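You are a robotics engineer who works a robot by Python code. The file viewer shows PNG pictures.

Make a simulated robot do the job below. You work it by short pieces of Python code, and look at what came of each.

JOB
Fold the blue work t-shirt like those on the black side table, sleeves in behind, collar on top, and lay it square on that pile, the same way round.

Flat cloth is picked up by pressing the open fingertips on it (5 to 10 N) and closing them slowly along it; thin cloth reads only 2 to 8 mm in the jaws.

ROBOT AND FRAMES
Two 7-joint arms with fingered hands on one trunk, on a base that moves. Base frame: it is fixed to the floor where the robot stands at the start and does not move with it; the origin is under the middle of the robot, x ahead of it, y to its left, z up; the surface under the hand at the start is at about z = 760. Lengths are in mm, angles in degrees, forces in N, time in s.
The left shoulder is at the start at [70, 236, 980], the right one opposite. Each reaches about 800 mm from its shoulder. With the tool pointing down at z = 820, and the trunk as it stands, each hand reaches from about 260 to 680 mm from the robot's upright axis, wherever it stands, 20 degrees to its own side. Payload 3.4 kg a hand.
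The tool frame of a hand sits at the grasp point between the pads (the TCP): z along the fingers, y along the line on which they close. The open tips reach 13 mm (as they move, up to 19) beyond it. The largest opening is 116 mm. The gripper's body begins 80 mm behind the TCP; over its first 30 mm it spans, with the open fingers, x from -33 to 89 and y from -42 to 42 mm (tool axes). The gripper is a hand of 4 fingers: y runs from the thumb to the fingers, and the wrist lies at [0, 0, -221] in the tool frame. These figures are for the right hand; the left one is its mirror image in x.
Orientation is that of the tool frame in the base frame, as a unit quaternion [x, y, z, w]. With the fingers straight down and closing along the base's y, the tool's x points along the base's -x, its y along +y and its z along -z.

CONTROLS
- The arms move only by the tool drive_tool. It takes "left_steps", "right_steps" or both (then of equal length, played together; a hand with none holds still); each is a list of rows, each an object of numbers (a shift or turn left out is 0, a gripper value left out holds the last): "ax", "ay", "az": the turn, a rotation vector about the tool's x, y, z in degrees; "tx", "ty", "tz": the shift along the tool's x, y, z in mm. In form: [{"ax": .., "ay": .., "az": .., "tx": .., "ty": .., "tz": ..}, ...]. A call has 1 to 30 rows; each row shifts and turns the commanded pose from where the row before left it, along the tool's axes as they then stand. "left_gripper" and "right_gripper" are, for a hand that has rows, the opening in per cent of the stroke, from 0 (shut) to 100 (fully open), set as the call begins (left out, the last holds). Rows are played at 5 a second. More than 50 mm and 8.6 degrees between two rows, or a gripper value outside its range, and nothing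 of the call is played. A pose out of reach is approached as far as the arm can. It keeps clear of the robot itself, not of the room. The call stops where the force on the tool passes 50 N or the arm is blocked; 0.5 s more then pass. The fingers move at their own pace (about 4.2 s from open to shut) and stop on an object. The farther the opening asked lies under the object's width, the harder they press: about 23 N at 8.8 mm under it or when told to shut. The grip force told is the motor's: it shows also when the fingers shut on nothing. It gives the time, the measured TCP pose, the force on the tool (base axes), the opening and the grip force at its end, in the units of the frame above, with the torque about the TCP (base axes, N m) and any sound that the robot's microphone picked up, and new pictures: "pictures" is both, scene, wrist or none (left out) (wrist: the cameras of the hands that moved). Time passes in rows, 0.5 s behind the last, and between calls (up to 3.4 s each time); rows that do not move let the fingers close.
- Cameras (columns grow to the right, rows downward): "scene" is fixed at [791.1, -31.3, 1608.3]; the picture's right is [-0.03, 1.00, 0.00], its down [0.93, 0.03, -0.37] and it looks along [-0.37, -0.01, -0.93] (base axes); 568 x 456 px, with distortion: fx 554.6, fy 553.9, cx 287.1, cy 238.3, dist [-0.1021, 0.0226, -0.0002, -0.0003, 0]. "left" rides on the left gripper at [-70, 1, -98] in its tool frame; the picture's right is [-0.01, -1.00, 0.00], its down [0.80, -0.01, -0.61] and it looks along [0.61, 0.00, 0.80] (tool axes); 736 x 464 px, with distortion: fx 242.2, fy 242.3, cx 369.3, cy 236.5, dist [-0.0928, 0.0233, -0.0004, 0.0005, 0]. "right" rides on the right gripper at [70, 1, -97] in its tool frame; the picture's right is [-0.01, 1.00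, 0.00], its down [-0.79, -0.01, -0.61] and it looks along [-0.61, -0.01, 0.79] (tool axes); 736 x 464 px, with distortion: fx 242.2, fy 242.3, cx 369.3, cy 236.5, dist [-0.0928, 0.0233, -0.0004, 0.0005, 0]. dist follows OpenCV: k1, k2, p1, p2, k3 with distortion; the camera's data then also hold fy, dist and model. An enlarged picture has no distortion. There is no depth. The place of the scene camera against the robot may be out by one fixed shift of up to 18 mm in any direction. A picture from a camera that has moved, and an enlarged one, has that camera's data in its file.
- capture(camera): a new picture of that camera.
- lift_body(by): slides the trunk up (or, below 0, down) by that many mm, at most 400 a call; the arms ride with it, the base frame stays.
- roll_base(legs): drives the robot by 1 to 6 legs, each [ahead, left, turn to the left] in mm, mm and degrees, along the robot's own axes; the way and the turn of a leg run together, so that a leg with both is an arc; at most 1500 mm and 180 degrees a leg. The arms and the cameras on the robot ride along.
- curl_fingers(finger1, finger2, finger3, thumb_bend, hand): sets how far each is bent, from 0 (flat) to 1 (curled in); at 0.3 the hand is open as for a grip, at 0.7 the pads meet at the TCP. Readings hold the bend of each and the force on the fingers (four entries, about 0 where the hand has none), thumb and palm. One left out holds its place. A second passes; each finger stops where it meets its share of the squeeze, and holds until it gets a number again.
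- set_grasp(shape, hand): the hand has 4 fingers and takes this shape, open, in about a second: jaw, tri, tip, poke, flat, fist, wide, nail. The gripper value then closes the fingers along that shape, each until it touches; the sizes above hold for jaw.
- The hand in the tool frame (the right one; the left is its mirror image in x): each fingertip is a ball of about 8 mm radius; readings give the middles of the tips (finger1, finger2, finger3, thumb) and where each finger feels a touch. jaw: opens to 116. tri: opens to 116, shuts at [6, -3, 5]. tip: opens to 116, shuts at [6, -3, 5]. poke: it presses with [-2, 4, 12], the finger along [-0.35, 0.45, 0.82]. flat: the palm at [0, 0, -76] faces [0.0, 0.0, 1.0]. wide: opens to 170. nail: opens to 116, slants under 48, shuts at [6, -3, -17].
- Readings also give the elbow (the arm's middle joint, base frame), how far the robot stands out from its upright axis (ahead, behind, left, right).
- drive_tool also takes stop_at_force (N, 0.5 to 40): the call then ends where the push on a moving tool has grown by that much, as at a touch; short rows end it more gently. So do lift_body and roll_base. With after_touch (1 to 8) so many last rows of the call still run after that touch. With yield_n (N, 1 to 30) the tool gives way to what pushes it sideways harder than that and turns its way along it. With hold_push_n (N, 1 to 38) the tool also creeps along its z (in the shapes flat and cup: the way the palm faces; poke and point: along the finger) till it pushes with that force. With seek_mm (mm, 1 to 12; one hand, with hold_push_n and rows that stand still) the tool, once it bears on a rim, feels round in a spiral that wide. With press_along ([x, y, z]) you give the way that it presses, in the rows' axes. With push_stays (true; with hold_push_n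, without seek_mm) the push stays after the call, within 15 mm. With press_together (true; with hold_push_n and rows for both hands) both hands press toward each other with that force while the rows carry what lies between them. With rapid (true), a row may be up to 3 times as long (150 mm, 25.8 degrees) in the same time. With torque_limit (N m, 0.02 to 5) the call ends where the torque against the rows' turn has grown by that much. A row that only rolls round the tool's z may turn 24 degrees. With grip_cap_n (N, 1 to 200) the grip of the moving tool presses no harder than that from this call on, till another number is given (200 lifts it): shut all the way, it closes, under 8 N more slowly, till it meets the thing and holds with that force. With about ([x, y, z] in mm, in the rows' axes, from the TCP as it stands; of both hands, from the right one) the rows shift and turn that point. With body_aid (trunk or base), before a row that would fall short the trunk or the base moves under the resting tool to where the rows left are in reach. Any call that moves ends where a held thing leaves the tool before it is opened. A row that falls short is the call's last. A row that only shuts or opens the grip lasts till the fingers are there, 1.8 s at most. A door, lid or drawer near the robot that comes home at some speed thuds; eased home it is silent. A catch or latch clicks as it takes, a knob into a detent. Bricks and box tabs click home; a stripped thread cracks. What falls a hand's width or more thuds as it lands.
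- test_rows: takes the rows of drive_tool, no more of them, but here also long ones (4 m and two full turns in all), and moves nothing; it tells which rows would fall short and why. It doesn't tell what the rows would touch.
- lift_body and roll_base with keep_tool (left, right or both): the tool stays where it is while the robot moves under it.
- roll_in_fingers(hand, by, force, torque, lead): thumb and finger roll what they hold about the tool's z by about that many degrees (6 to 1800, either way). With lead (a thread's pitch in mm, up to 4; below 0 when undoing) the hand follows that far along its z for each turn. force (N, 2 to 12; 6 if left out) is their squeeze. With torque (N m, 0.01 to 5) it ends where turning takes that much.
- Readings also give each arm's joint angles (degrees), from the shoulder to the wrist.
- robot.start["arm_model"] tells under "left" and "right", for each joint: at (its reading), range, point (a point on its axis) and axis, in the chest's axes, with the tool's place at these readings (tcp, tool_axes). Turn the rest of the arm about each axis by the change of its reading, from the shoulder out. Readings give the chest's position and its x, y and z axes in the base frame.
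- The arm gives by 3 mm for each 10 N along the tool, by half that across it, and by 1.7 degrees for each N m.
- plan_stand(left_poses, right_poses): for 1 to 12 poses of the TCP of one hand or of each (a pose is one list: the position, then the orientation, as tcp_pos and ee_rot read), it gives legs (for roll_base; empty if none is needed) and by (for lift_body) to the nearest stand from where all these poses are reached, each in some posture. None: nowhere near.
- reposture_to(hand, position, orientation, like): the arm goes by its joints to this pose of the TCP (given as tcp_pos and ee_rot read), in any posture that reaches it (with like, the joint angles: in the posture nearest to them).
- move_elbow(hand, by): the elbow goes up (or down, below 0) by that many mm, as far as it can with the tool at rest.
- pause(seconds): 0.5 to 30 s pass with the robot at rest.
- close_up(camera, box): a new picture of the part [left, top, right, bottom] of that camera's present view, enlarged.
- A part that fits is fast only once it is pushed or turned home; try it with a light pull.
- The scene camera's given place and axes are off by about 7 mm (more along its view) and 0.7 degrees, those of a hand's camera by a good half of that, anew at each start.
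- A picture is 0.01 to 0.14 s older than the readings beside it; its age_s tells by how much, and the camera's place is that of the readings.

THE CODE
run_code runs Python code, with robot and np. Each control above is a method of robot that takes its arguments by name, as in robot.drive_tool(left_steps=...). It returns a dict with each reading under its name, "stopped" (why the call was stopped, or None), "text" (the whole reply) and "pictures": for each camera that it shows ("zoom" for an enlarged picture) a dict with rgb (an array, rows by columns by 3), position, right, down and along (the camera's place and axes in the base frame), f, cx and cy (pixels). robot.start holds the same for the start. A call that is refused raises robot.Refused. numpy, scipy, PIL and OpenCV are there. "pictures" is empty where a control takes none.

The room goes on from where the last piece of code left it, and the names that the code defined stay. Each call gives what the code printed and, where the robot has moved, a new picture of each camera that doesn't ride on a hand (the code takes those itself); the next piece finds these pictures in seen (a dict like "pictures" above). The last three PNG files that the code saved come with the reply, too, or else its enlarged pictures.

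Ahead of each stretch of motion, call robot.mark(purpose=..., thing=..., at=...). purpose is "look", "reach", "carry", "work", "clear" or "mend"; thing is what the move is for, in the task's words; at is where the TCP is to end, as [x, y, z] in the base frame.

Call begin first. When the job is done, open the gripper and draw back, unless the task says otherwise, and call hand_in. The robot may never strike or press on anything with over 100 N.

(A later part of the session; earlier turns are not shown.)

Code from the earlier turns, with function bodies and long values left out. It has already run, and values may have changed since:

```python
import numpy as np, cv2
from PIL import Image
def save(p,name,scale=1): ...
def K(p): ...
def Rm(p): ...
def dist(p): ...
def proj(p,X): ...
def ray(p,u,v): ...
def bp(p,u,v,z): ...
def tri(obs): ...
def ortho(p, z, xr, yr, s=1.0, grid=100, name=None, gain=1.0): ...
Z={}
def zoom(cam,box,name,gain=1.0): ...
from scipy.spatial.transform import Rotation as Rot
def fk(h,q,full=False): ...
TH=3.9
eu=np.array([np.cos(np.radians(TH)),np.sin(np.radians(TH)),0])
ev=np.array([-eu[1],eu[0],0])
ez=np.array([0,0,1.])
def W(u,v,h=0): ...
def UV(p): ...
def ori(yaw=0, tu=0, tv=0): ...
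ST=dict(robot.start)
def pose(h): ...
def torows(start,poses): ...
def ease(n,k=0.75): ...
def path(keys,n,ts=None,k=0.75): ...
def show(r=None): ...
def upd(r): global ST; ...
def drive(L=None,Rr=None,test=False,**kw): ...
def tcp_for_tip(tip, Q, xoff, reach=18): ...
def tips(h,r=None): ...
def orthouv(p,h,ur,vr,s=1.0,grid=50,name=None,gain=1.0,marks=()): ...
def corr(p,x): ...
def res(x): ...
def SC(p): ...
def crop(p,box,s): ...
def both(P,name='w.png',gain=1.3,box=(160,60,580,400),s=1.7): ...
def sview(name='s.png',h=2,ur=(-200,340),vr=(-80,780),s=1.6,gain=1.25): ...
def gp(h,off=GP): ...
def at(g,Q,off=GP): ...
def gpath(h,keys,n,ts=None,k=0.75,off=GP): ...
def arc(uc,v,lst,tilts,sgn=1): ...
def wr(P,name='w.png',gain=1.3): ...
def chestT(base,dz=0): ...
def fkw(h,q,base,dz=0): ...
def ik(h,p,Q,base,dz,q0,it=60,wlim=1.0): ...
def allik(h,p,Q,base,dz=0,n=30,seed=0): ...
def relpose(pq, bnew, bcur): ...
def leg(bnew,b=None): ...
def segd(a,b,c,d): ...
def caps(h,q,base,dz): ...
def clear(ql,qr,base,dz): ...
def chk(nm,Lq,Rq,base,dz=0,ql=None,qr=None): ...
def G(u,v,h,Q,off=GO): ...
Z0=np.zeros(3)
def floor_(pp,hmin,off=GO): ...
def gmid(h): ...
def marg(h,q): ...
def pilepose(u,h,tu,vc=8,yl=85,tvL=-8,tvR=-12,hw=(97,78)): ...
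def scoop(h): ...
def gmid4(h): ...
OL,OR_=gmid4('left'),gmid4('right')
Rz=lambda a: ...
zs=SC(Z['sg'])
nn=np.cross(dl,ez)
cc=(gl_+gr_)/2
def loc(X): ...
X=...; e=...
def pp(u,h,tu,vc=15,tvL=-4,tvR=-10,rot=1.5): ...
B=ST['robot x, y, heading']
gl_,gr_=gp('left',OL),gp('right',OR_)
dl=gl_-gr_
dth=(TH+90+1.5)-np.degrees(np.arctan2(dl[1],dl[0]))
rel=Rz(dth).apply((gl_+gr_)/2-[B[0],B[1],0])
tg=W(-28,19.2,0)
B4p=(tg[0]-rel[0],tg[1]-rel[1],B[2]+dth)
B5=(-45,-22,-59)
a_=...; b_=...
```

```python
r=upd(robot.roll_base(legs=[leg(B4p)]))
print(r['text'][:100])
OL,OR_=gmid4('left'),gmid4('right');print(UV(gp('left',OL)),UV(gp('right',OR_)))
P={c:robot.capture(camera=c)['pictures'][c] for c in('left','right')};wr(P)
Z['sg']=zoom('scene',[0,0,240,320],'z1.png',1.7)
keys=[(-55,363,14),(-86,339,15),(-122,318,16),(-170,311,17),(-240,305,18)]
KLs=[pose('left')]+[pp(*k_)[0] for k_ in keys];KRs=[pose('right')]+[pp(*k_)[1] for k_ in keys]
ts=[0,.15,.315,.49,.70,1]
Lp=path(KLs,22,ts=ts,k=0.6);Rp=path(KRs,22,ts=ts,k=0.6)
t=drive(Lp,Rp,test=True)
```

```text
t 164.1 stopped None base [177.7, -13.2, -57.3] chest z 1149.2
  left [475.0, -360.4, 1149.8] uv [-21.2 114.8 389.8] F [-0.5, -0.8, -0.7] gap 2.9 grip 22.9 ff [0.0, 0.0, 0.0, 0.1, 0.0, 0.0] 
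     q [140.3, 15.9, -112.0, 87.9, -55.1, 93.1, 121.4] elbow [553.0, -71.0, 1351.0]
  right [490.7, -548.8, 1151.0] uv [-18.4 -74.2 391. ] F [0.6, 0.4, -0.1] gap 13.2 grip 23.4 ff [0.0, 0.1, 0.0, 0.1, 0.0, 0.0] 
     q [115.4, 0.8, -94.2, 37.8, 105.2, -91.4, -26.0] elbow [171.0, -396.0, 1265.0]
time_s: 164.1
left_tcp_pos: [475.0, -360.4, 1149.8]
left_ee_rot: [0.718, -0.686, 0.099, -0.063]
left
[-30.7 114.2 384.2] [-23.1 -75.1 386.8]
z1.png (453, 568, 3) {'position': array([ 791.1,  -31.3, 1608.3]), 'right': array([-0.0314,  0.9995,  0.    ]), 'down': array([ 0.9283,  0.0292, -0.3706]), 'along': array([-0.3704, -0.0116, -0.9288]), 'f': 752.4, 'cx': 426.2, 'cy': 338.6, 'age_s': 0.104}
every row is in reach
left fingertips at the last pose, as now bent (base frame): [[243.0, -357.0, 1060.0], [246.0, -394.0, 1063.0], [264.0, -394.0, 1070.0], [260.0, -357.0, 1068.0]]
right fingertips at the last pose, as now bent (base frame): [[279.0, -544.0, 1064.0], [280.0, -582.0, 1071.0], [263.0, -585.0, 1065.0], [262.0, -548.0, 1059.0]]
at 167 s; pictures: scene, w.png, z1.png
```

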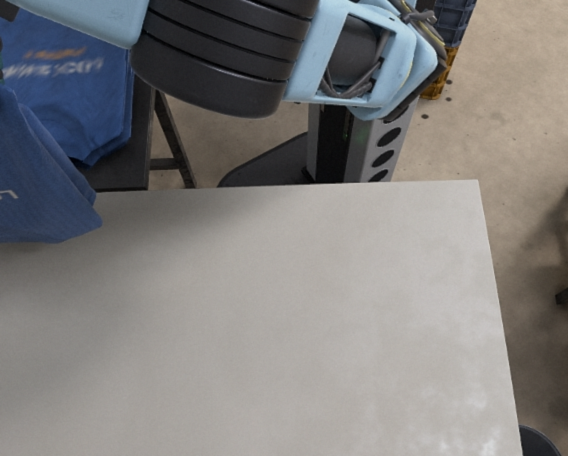

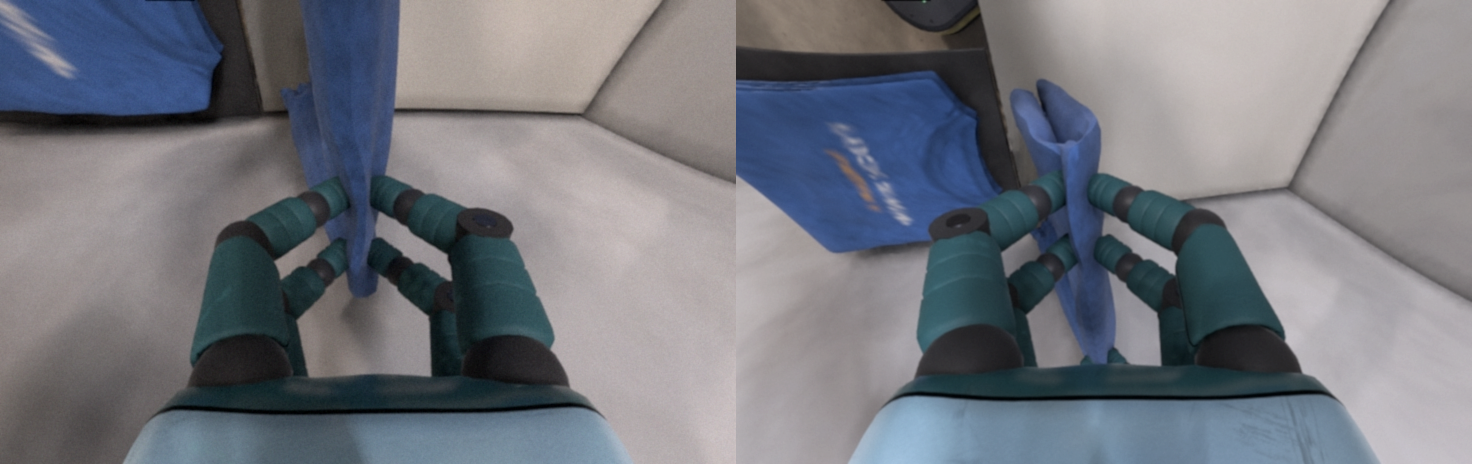

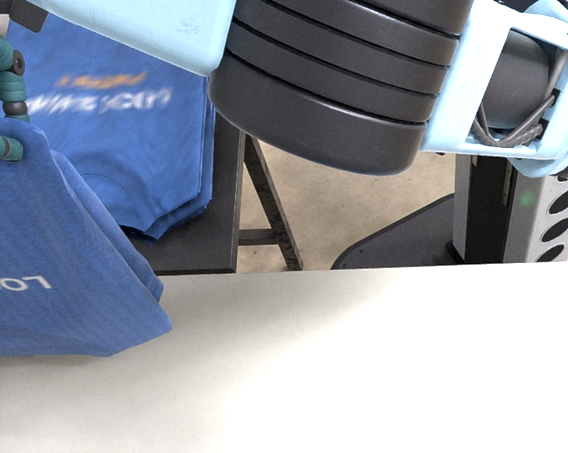

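```python
r=drive(Lp,Rp,pictures='wrist');P=r['pictures'];wr(P)
print(UV(gp('left',OL)),UV(gp('right',OR_)))
Z['sg']=zoom('scene',[0,0,220,270],'z1.png',1.7)
Z['rg']=zoom('right',[180,0,560,260],'z2.png',1.7)
```

```text
t 172.8 stopped None base [177.8, -13.3, -57.3] chest z 1149.1
  left [261.7, -375.3, 1071.8] uv [-235.1  114.5  311.8] F [0.5, -1.1, -0.8] gap 2.9 grip 22.9 ff [0.0, 0.0, 0.0, 0.0, 0.0, 0.1] 
     q [127.2, -16.9, -95.9, 76.4, -63.5, 96.9, 148.4] elbow [434.0, -175.0, 1300.0]
  right [276.1, -563.9, 1069.2] uv [-233.5  -74.7  309.2] F [0.4, 0.2, -1.0] gap 13.2 grip 22.9 ff [0.0, 0.1, 0.1, 0.1, 0.0, 0.1] 
     q [114.3, 58.0, -96.5, 104.5, 100.8, -80.5, -16.9] elbow [-82.0, -448.1, 1216.0]
[-244.   113.9  305.4] [-237.9  -75.6  304.6]
z1.png (453, 568, 3) {'position': array([ 791.1,  -31.3, 1608.3]), 'right': array([-0.0314,  0.9995,  0.    ]), 'down': array([ 0.9283,  0.0292, -0.3706]), 'along': array([-0.3704, -0.0116, -0.9288]), 'f': 890.1, 'cx': 504.2, 'cy': 400.6, 'age_s': 0.087}
z2.png (461, 736, 3) {'position': array([ 239.4, -481.3, 1148.1]), 'right': array([0.9443, 0.1312, 0.3017]), 'down': array([-0.1312, -0.6909,  0.7109]), 'along': array([ 0.3018, -0.7109, -0.6352]), 'f': 391.8, 'cx': 367.4, 'cy': 420.4, 'age_s': 0.044}
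at 173 s; pictures: scene, w.png, z1.png, z2.png
```

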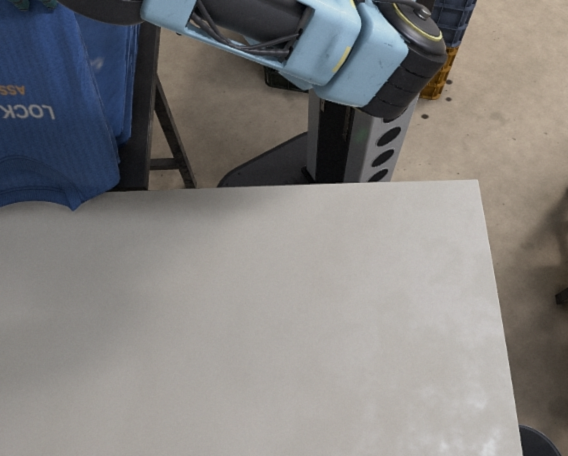

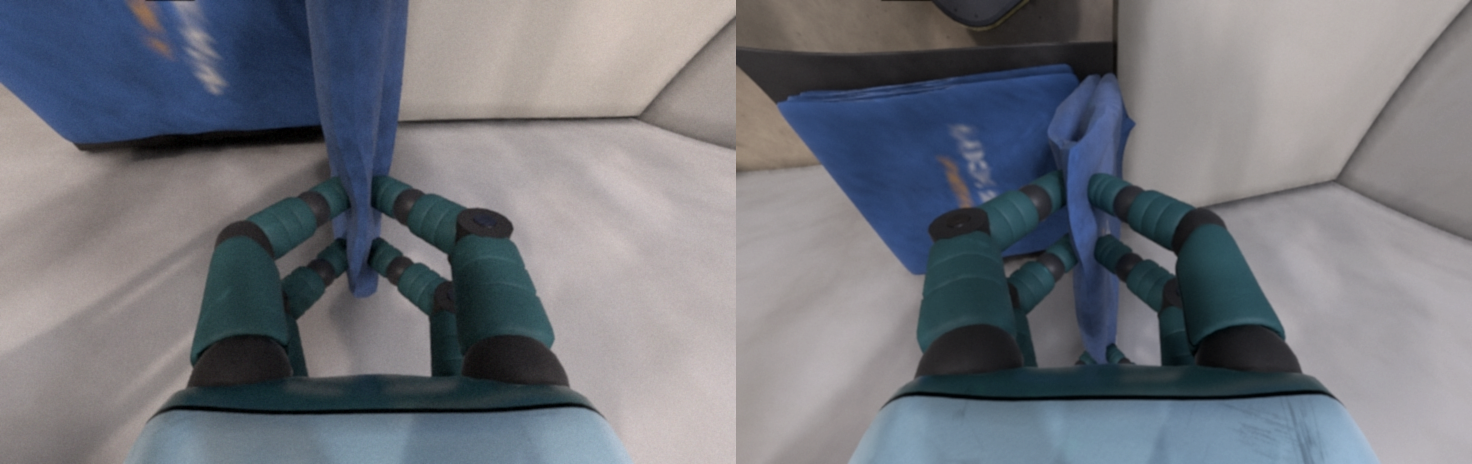

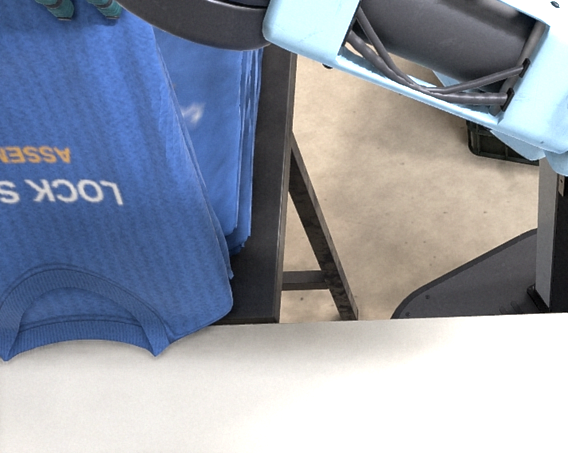

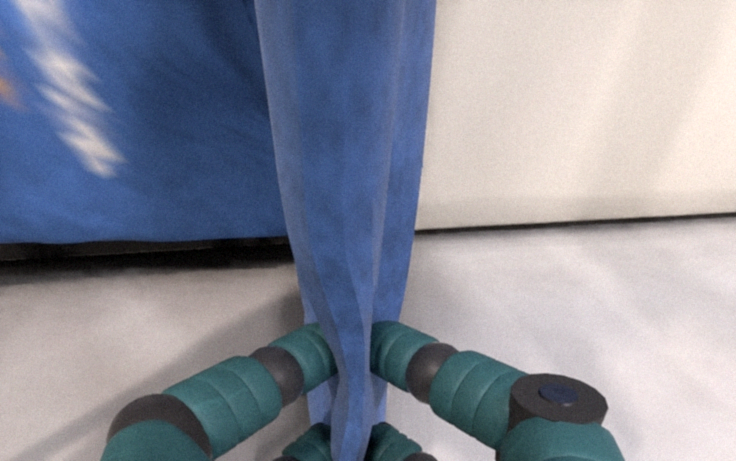

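```python
B5=(-45,-20,-59);print(leg(B5))
r=upd(robot.roll_base(legs=[leg(B5)],keep_tool='both'))
print(r['text'][:100])
OL,OR_=gmid4('left'),gmid4('right');print(UV(gp('left',OL)),UV(gp('right',OR_)))
keys=[(-315,275,16),(-378,232,14),(-425,185,12),(-462,138,10)]
KLs=[pose('left')]+[pp(*k_)[0] for k_ in keys];KRs=[pose('right')]+[pp(*k_)[1] for k_ in keys]
Lp=path(KLs,20,k=0.6);Rp=path(KRs,20,k=0.6)
t=drive(Lp,Rp,test=True)
P={c:robot.capture(camera=c)['pictures'][c] for c in('left','right')};wr(P)
p=robot.capture(camera='scene')['pictures']['scene']
orthouv(SC(p),5,(-330,-40),(-120,260),3,name='s.png',gain=1.6)
```

```text
[-111.9, -192.8, -1.7]
t 177.8 stopped None base [-45.5, -21.3, -59.0] chest z 1148.2
  left [263.6, -374.9, 1071.5] uv [-233.1  114.7  311.5] F [-0.1, -1.2, -0.8] gap 2.9 grip 23.1 ff [0.0, 0.0, 0.1, 0.0, 0.0, 0.0] 
     q [125.5, 20.8, -105.5, 97.7, -73.3, 94.2, 131.7] elbow [368.0, -112.0, 1296.0]
  right [278.1, -562.8, 1069.1] uv [-231.5  -73.7  309.1] F [0.3, 0.2, -0.9] gap 13.2 grip 23.0 ff [0.0, 0.0, 0.0, 0.0, 0.1, 0.0] 
     q [107.2, 7.0, -94.9, 52.1, 101.3, -78.0, -20.5] elbow [-80.0, -430.0, 1227.0]
time_s: 177.8
left_tcp_pos: [263.6, -374.9, 1071.5]
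left_ee_rot: [0.708, -0.688, 0.129, -0.092]
left
[-241.9  114.4  305. ] [-235.8  -74.7  304.5]
every row is in reach
left fingertips at the last pose, as now bent (base frame): [[22.0, -372.0, 894.0], [26.0, -410.0, 897.0], [43.0, -409.0, 901.0], [39.0, -373.0, 899.0]]
right fingertips at the last pose, as now bent (base frame): [[57.0, -561.0, 896.0], [59.0, -598.0, 902.0], [41.0, -600.0, 899.0], [39.0, -564.0, 893.0]]
at 178 s; pictures: scene, w.png, s.png
```

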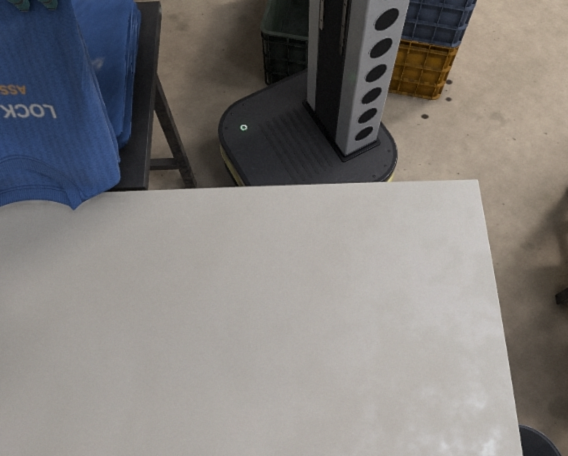

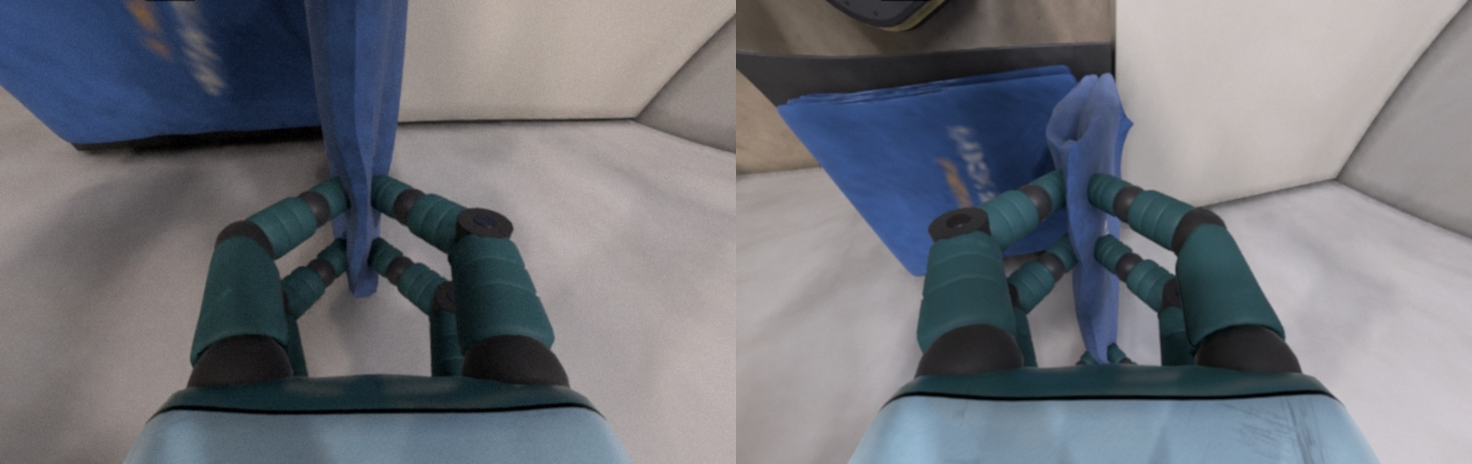

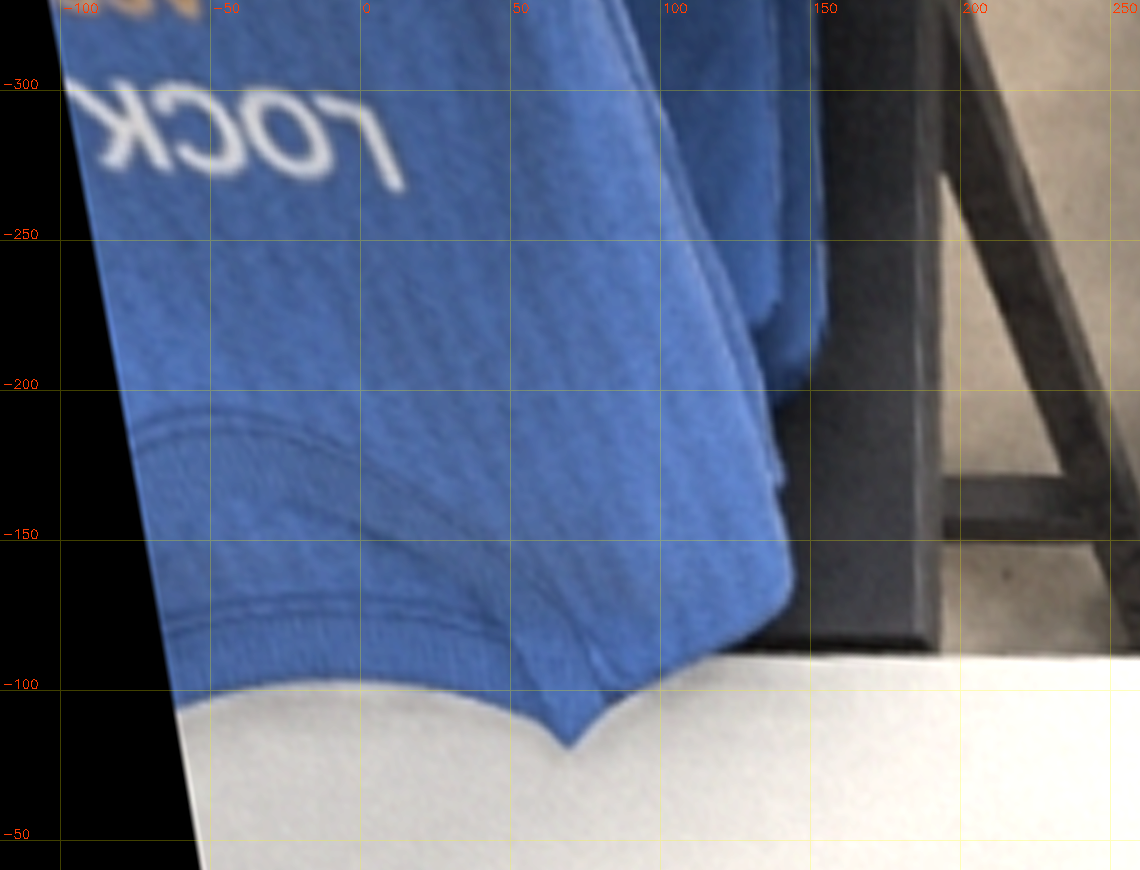

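```python
if t['text'].startswith('every'):
    r=drive(Lp,Rp,pictures='wrist');P=r['pictures'];wr(P,gain=1.5)
    print(UV(gp('left',OL)),UV(gp('right',OR_)))
    Z['sg']=zoom('scene',[0,0,200,220],'z1.png',1.7)
    orthouv(SC(Z['sg']),55,(-540,-80),(-170,230),2.2,name='s.png',gain=1.6)
```

```text
t 182.6 stopped None base [-45.5, -21.3, -59.0] chest z 1148.1
  left [42.0, -390.5, 903.1] uv [-455.3  114.2  143.1] F [0.7, -1.0, -0.4] gap 2.9 grip 23.5 ff [0.1, 0.0, 0.0, 0.0, 0.0, 0.1] 
     q [108.6, -13.5, -108.9, 87.1, -77.3, 76.5, 156.8] elbow [244.0, -219.0, 1222.0]
  right [55.1, -579.2, 901.6] uv [-455.   -74.9  141.6] F [-0.4, 0.7, -0.2] gap 13.2 grip 22.8 ff [0.0, 0.0, 0.0, 0.0, 0.0, 0.0] 
     q [100.9, 50.3, -108.7, 102.2, 86.6, -66.5, -12.7] elbow [-277.0, -467.0, 1176.0]
[-464.8  114.   137.9] [-460.   -75.7  137.6]
z1.png (453, 568, 3) {'position': array([ 791.1,  -31.3, 1608.3]), 'right': array([-0.0314,  0.9995,  0.    ]), 'down': array([ 0.9283,  0.0292, -0.3706]), 'along': array([-0.3704, -0.0116, -0.9288]), 'f': 1086.4, 'cx': 615.4, 'cy': 489.0, 'age_s': 0.048}
at 184 s; pictures: scene, w.png, z1.png, s.png
```

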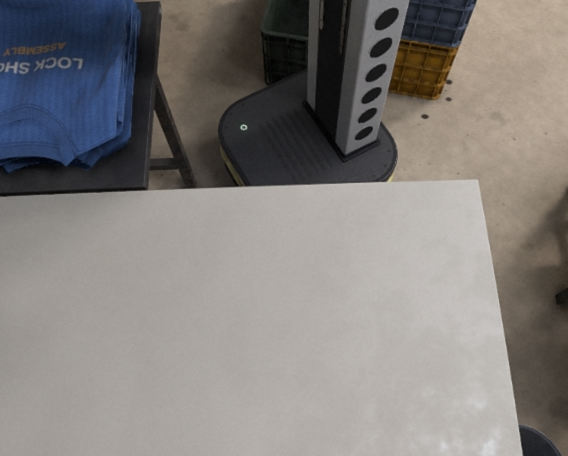

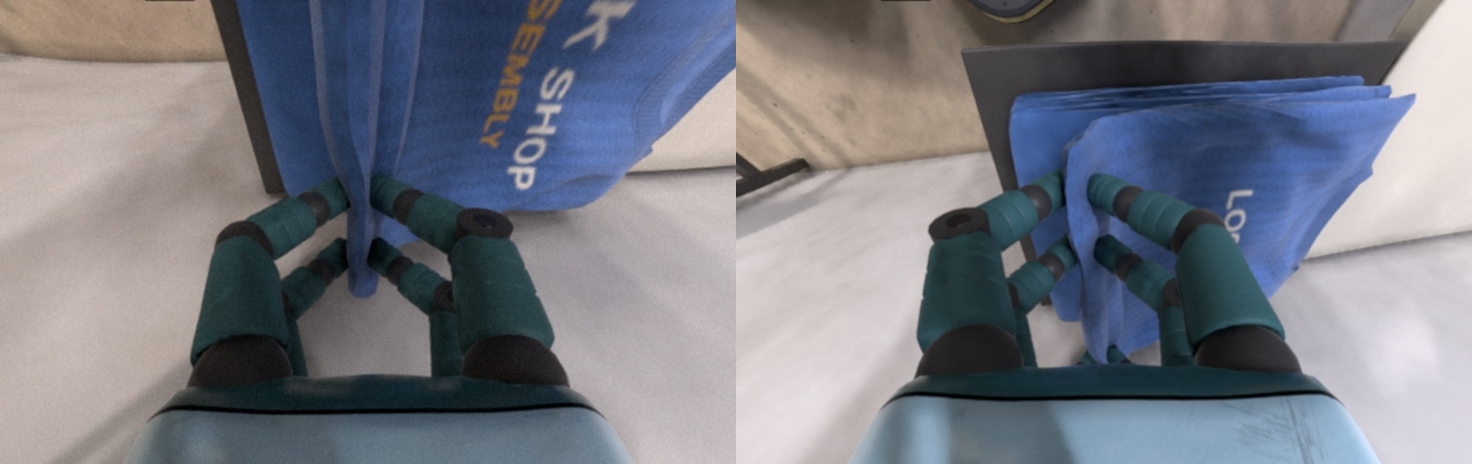

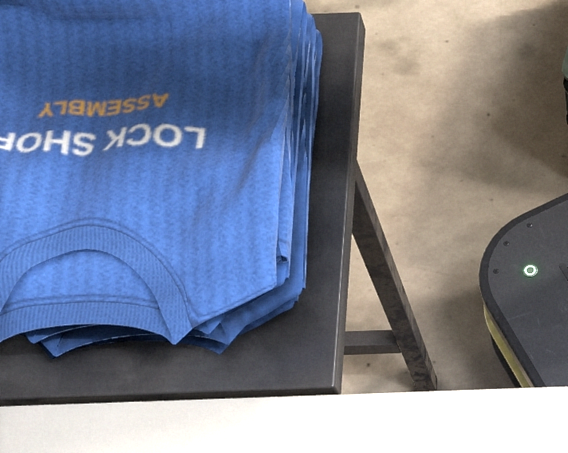

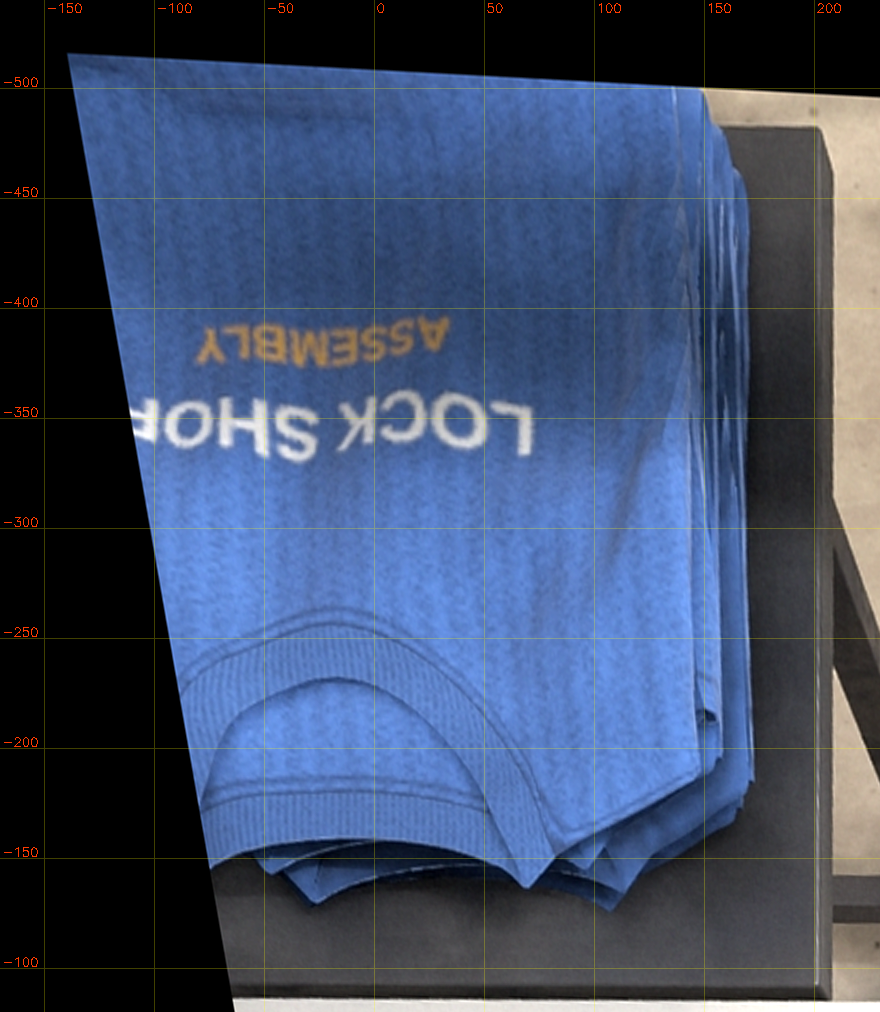

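```python
keys=[(-481,112,9),(-493,91,8),(-499,77,8)]
KLs=[pose('left')]+[pp(*k_)[0] for k_ in keys];KRs=[pose('right')]+[pp(*k_)[1] for k_ in keys]
Lp=path(KLs,10,k=0.6);Rp=path(KRs,10,k=0.6)
t=drive(Lp,Rp,test=True)
if t['text'].startswith('every'):
    r=drive(Lp,Rp,stop_at_force=4,pictures='wrist');P=r['pictures'];wr(P,gain=1.6)
    for h in('left','right'): print(h,[UV(t).tolist() for t in tips(h)])
    Z['sg']=zoom('scene',[0,0,200,220],'z1.png',1.7)
    orthouv(SC(Z['sg']),62,(-540,-80),(-170,230),2.2,name='s.png',gain=1.6)
```

```text
every row is in reach
left fingertips at the last pose, as now bent (base frame): [[-15.0, -375.0, 833.0], [-12.0, -413.0, 836.0], [7.0, -412.0, 840.0], [3.0, -375.0, 838.0]]
right fingertips at the last pose, as now bent (base frame): [[21.0, -563.0, 835.0], [22.0, -600.0, 841.0], [4.0, -603.0, 839.0], [3.0, -566.0, 832.0]]
t 192.1 stopped stopped in row 10 (right hand): the force on the tool changed by as much as was asked; the commanded pose now lies on the row's line, as far along as the tool got base [-45.5, -21.3, -59.0] chest z 1147.5
  left [6.5, -393.2, 847.1] uv [-490.9  114.    87.1] F [1.0, -0.9, 2.6] gap 3.4 grip 22.8 ff [0.0, 0.0, 0.1, 0.1, 0.0, 0.0] 
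     q [101.4, -20.8, -113.2, 80.4, -80.9, 71.6, 158.9] elbow [215.0, -231.0, 1185.0]
  right [20.2, -581.3, 846.5] uv [-490.   -74.6   86.5] F [0.5, 0.3, 2.3] gap 13.2 grip 23.3 ff [0.0, 0.0, 0.0, 0.0, 0.0, 0.0] 
     q [95.7, 54.1, -111.8, 103.8, 80.1, -62.4, -12.4] elbow [-294.0, -464.0, 1155.0]
left [[-510.3, 133.5, 79.0], [-509.4, 95.5, 81.4], [-492.8, 95.0, 86.1], [-493.4, 132.0, 83.9]]
right [[-486.7, -55.9, 81.8], [-486.7, -93.3, 86.9], [-505.0, -94.4, 85.2], [-504.3, -58.4, 78.6]]
z1.png (453, 568, 3) {'position': array([ 791.1,  -31.3, 1608.3]), 'right': array([-0.0314,  0.9995,  0.    ]), 'down': array([ 0.9283,  0.0292, -0.3706]), 'along': array([-0.3704, -0.0116, -0.9288]), 'f': 1086.4, 'cx': 615.4, 'cy': 489.0, 'age_s': 0.082}
at 194 s; pictures: scene, w.png, z1.png, s.png
```

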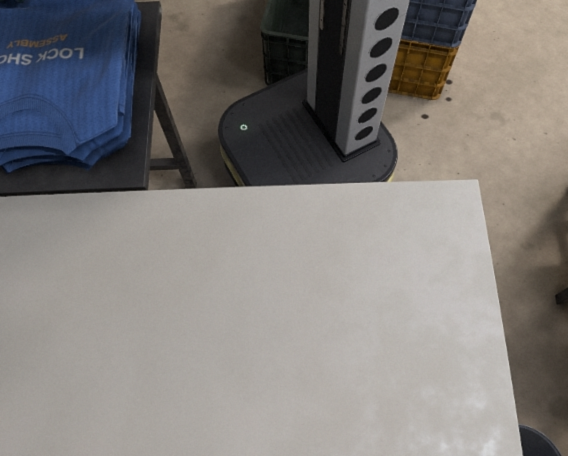

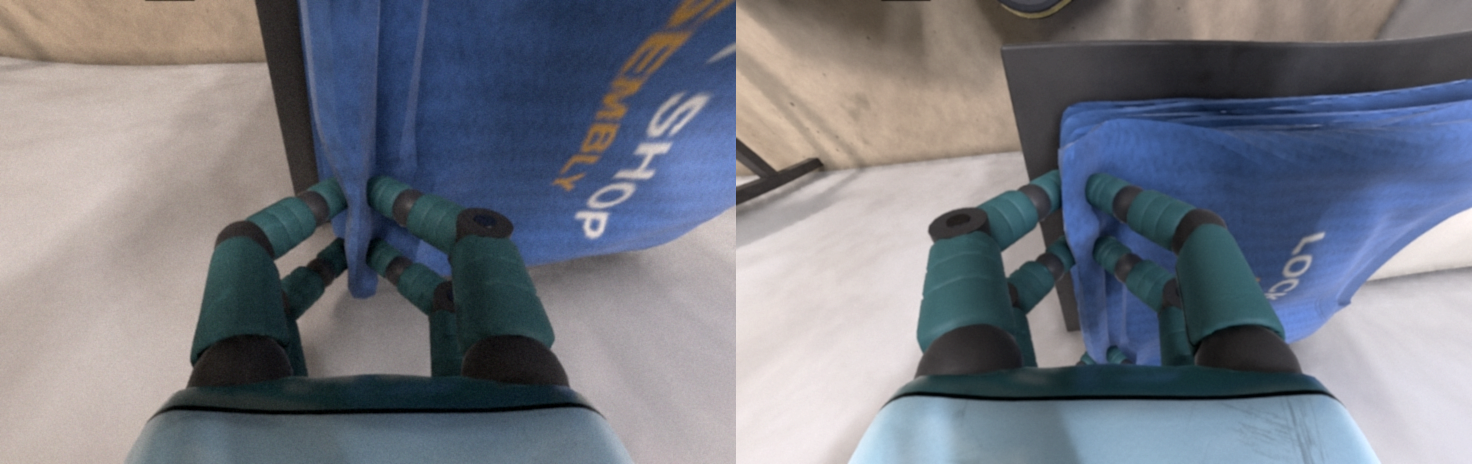

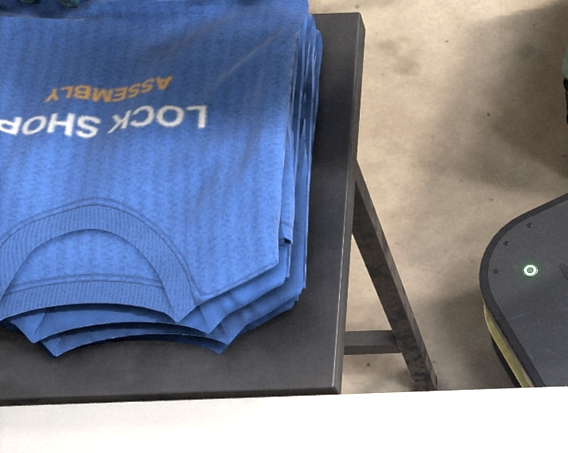

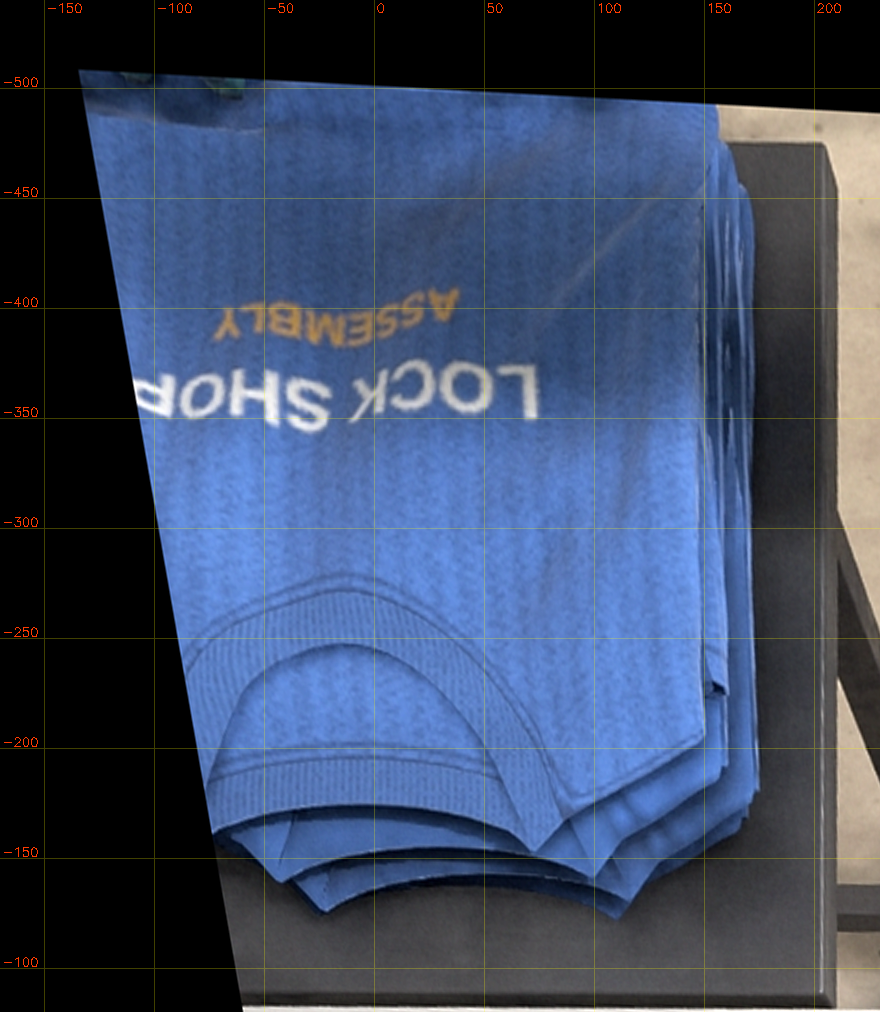

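```python
pl,pr=pose('left'),pose('right')
n=13;s_=np.clip((np.arange(1,n+1)-2)/(n-2),0,1)
Lp=[(pl[0]-9*s*eu+(1.0+7*min(1,1.6*s))*ez,pl[1]) for s in s_]
Rp=[(pr[0]-14*s*eu+(1.0+7*min(1,1.6*s))*ez,pr[1]) for s in s_]
t=drive(Lp,Rp,test=True)
if t['text'].startswith('every'):
    robot.mark(purpose='clear',thing='folded blue work t-shirt: let go on the pile',at=[float(x) for x in Lp[-1][0].round()])
    r=drive(Lp,Rp,left_gripper=58,right_gripper=58,pictures='wrist');P=r['pictures'];wr(P,gain=1.6)
    for h in('left','right'): print(h,[UV(t).tolist() for t in tips(h)])
```

```text
every row is in reach
left fingertips at the last pose, as now bent (base frame): [[-22.0, -375.0, 846.0], [-19.0, -413.0, 849.0], [-2.0, -412.0, 853.0], [-5.0, -376.0, 852.0]]
right fingertips at the last pose, as now bent (base frame): [[9.0, -564.0, 849.0], [10.0, -602.0, 855.0], [-7.0, -604.0, 852.0], [-10.0, -567.0, 846.0]]
t 201.4 stopped None base [-45.5, -21.3, -59.0] chest z 1147.5
  left [-2.0, -393.3, 854.4] uv [-499.4  114.4   94.4] F [0.2, -0.3, 0.1] gap 67.7 grip 0.1 ff [0.0, 0.0, 0.0, 0.0, 0.1, 0.0] 
     q [101.9, -21.8, -112.2, 79.6, -80.3, 72.5, 159.1] elbow [210.0, -231.0, 1188.0]
  right [5.7, -583.0, 854.3] uv [-504.6  -75.4   94.3] F [0.1, -0.1, -0.7] gap 67.4 grip 0.1 ff [0.0, 0.0, 0.1, 0.0, 0.0, 0.1] 
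     q [96.7, 57.2, -111.5, 105.8, 80.2, -63.5, -13.8] elbow [-308.0, -459.0, 1157.0]
left [[-539.8, 134.4, 82.2], [-542.0, 96.9, 85.9], [-458.3, 93.5, 96.7], [-456.2, 130.0, 93.2]]
right [[-462.8, -55.2, 91.9], [-461.8, -93.6, 99.0], [-544.7, -96.7, 86.6], [-546.3, -60.3, 81.0]]
at 202 s; pictures: scene, w.png
```

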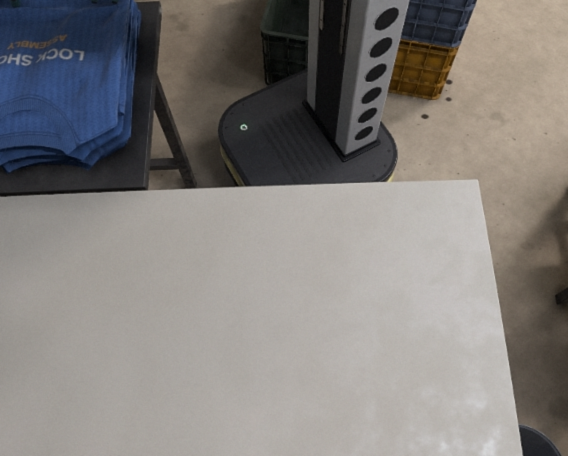

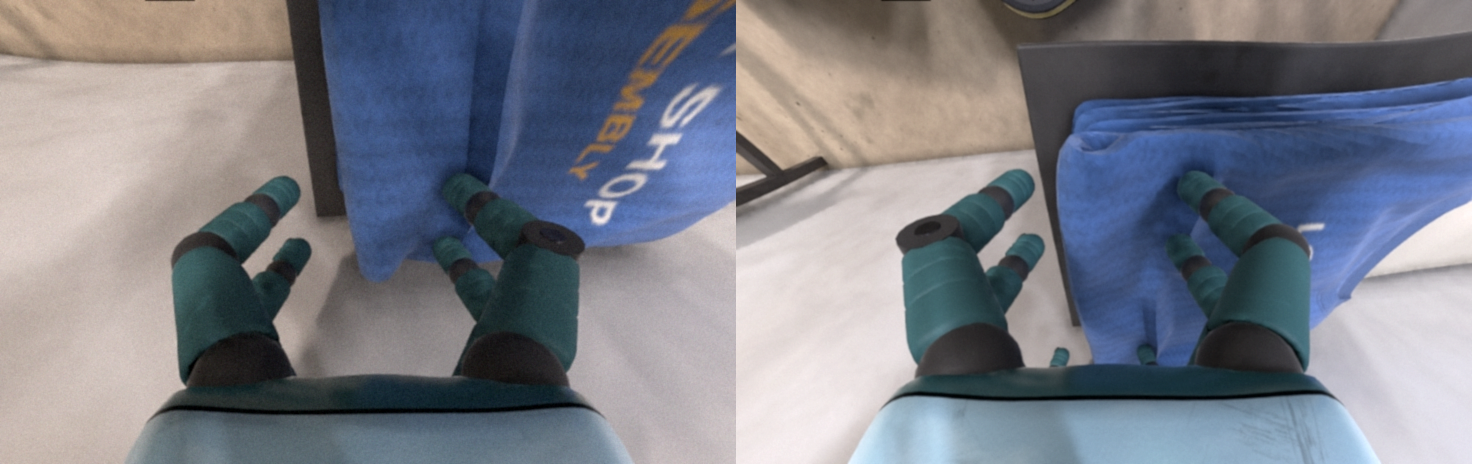

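```python
Z['rg']=zoom('right',[290,0,736,300],'z1.png',1.8)
Z['lg']=zoom('left',[280,60,736,380],'z2.png',1.6)
Z['sg']=zoom('scene',[0,0,170,190],'z3.png',1.8)
```

```text
z1.png (461, 736, 3) {'position': array([ -14.9, -498.3,  936.6]), 'right': array([0.9848, 0.108 , 0.1358]), 'down': array([-0.0271, -0.6772,  0.7353]), 'along': array([ 0.1714, -0.7278, -0.6639]), 'f': 340.6, 'cx': 152.0, 'cy': 363.6, 'age_s': 0.022}
z2.png (461, 736, 3) {'position': array([ -18.1, -317.6,  946.2]), 'right': array([0.9889, 0.0453, 0.1416]), 'down': array([-0.0591, -0.754 ,  0.6541]), 'along': array([ 0.1364, -0.6553, -0.743 ]), 'f': 325.4, 'cx': 178.1, 'cy': 254.0, 'age_s': 0.037}
z3.png (453, 568, 3) {'position': array([ 791.1,  -31.3, 1608.3]), 'right': array([-0.0314,  0.9995,  0.    ]), 'down': array([ 0.9283,  0.0292, -0.3706]), 'along': array([-0.3704, -0.0116, -0.9288]), 'f': 1249.9, 'cx': 708.1, 'cy': 562.6, 'age_s': 0.065}
at 202 s; pictures: z1.png, z2.png, z3.png
```

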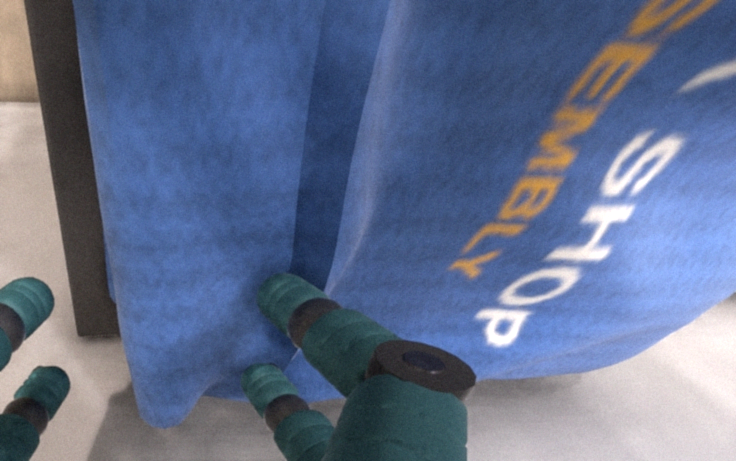

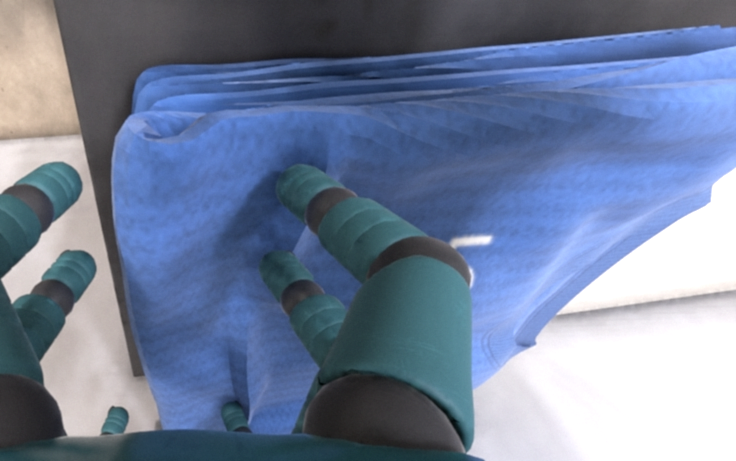

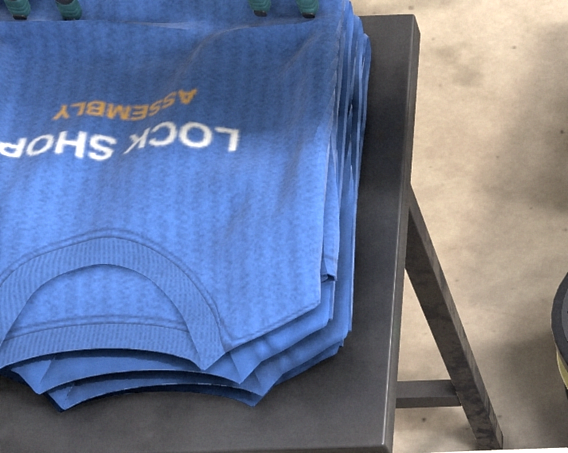

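```python
pl,pr=pose('left'),pose('right')
def unt(Q,a): return Rot.from_rotvec(np.radians(a)*ev)*Q
KLs=[pl,(pl[0]-15*eu-2*ez,unt(pl[1],4)),(pl[0]-30*eu+0*ez,unt(pl[1],8.5)),(pl[0]-25*eu+45*ez,unt(pl[1],9)),(pl[0]+55*eu+35*ev+170*ez,unt(pl[1],5))]
KRs=[pr,(pr[0]-15*eu-2*ez,unt(pr[1],4)),(pr[0]-30*eu+0*ez,unt(pr[1],8.5)),(pr[0]-25*eu+4*ev+45*ez,unt(pr[1],9)),(pr[0]+55*eu+35*ev+170*ez,unt(pr[1],5))]
ts=[0,.17,.34,.56,1]
Lp=floor_(path(KLs,22,ts=ts,k=0.5),92,Z0);Rp=floor_(path(KRs,22,ts=ts,k=0.5),92,Z0)
print([UV(a).round().tolist() for a,b in Rp[:12]])
t=drive(Lp,Rp,test=True)
if t['text'].startswith('every'):
    robot.mark(purpose='clear',thing='folded blue work t-shirt: draw back from the pile',at=[float(x) for x in Lp[-1][0].round()])
    r=drive(Lp,Rp,left_gripper=100,right_gripper=100,pictures='wrist');P=r['pictures'];wr(P,gain=1.6)
    Z['sg']=zoom('scene',[0,0,170,190],'z3.png',1.8)
```

```text
[[-507.0, -75.0, 94.0], [-509.0, -75.0, 94.0], [-512.0, -75.0, 94.0], [-516.0, -75.0, 93.0], [-520.0, -75.0, 92.0], [-525.0, -75.0, 92.0], [-530.0, -76.0, 92.0], [-534.0, -75.0, 93.0], [-536.0, -75.0, 100.0], [-536.0, -74.0, 110.0], [-534.0, -73.0, 124.0], [-530.0, -71.0, 139.0]]
every row is in reach
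left fingertips at the last pose, as now bent (base frame): [[9.0, -338.0, 1016.0], [10.0, -376.0, 1019.0], [94.0, -373.0, 1023.0], [92.0, -336.0, 1021.0]]
right fingertips at the last pose, as now bent (base frame): [[99.0, -521.0, 1017.0], [103.0, -558.0, 1024.0], [20.0, -568.0, 1021.0], [16.0, -532.0, 1014.0]]
t 206.7 stopped None base [-45.5, -21.3, -59.0] chest z 1147.9
  left [50.9, -355.7, 1024.3] uv [-444.   148.3  264.3] F [-0.5, -0.2, -0.3] gap 115.7 grip 0.1 ff [0.0, 0.1, 0.0, 0.1, 0.1, 0.0] 
     q [117.0, 0.8, -94.1, 98.4, -68.7, 84.3, 156.6] elbow [298.0, -182.0, 1271.0]
  right [59.0, -543.9, 1024.4] uv [-448.8  -40.   264.4] F [-0.9, -0.4, -0.6] gap 114.7 grip 0.1 ff [0.0, 0.1, 0.0, 0.1, 0.0, 0.1] 
     q [112.9, 44.7, -101.0, 102.5, 97.0, -87.8, -9.1] elbow [-257.0, -461.0, 1226.0]
z3.png (453, 568, 3) {'position': array([ 791.1,  -31.3, 1608.3]), 'right': array([-0.0314,  0.9995,  0.    ]), 'down': array([ 0.9283,  0.0292, -0.3706]), 'along': array([-0.3704, -0.0116, -0.9288]), 'f': 1249.9, 'cx': 708.1, 'cy': 562.6, 'age_s': 0.057}
at 207 s; pictures: scene, w.png, z3.png
```

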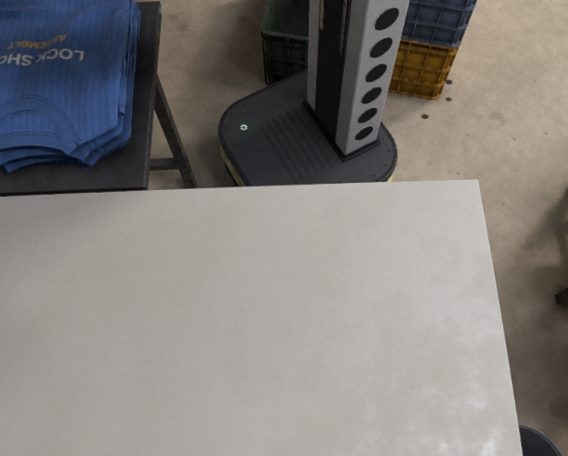

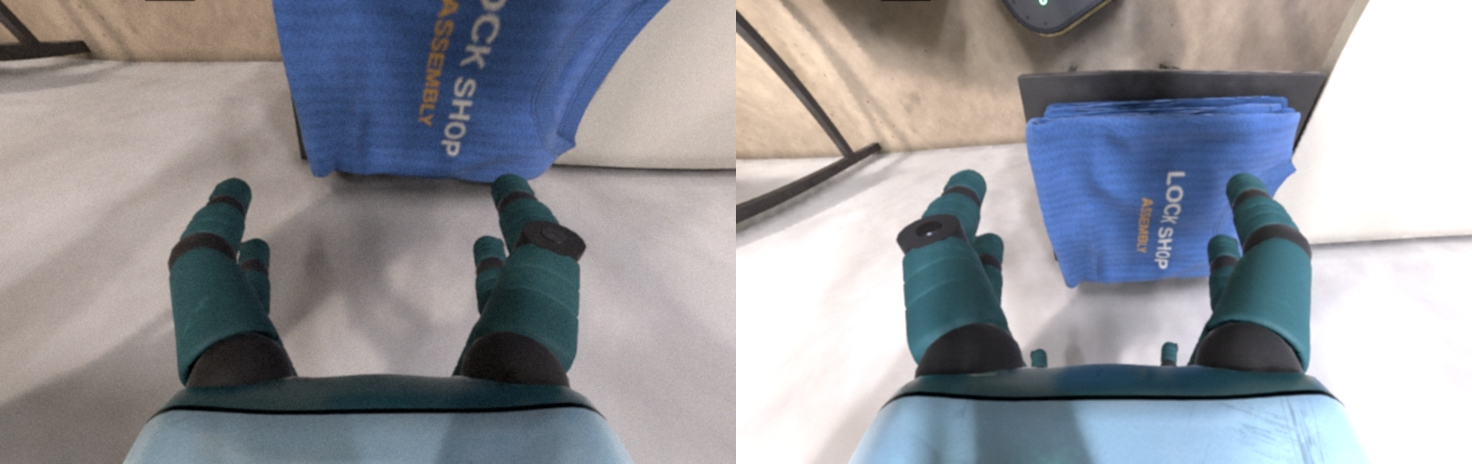

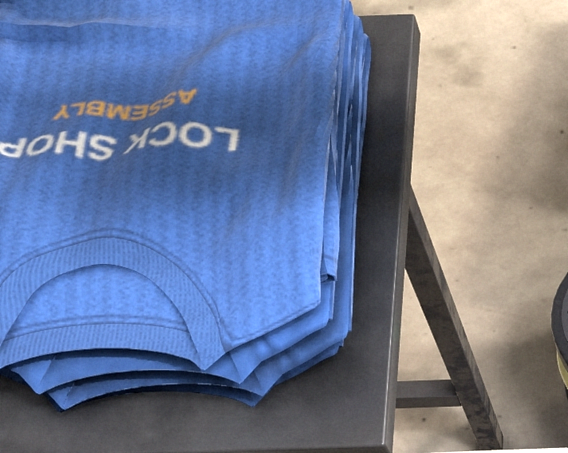

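```python
Z['lg']=zoom('left',[270,60,610,300],'z1.png',1.5)
Z['rg']=zoom('right',[260,0,680,220],'z2.png',1.7)
a=orthouv(P['left'],72,(-570,-110),(-190,230),1.6,gain=1.5);b=orthouv(P['right'],72,(-570,-110),(-190,230),1.6,gain=1.7)
Image.fromarray(np.hstack([a,b])).save('a.png')
```

```text
z1.png (461, 736, 3) {'position': array([  42.6, -279.6, 1116.7]), 'right': array([0.9973, 0.0439, 0.0576]), 'down': array([-0.0049, -0.7518,  0.6593]), 'along': array([ 0.0723, -0.6578, -0.7497]), 'f': 424.8, 'cx': 228.6, 'cy': 339.7, 'age_s': 0.029}
z2.png (461, 736, 3) {'position': array([  46., -459., 1108.]), 'right': array([0.9932, 0.1087, 0.0432]), 'down': array([ 0.0417, -0.6741,  0.7375]), 'along': array([ 0.1092, -0.7305, -0.674 ]), 'f': 386.7, 'cx': 190.6, 'cy': 415.0, 'age_s': 0.047}
at 207 s; pictures: z1.png, z2.png, a.png
```

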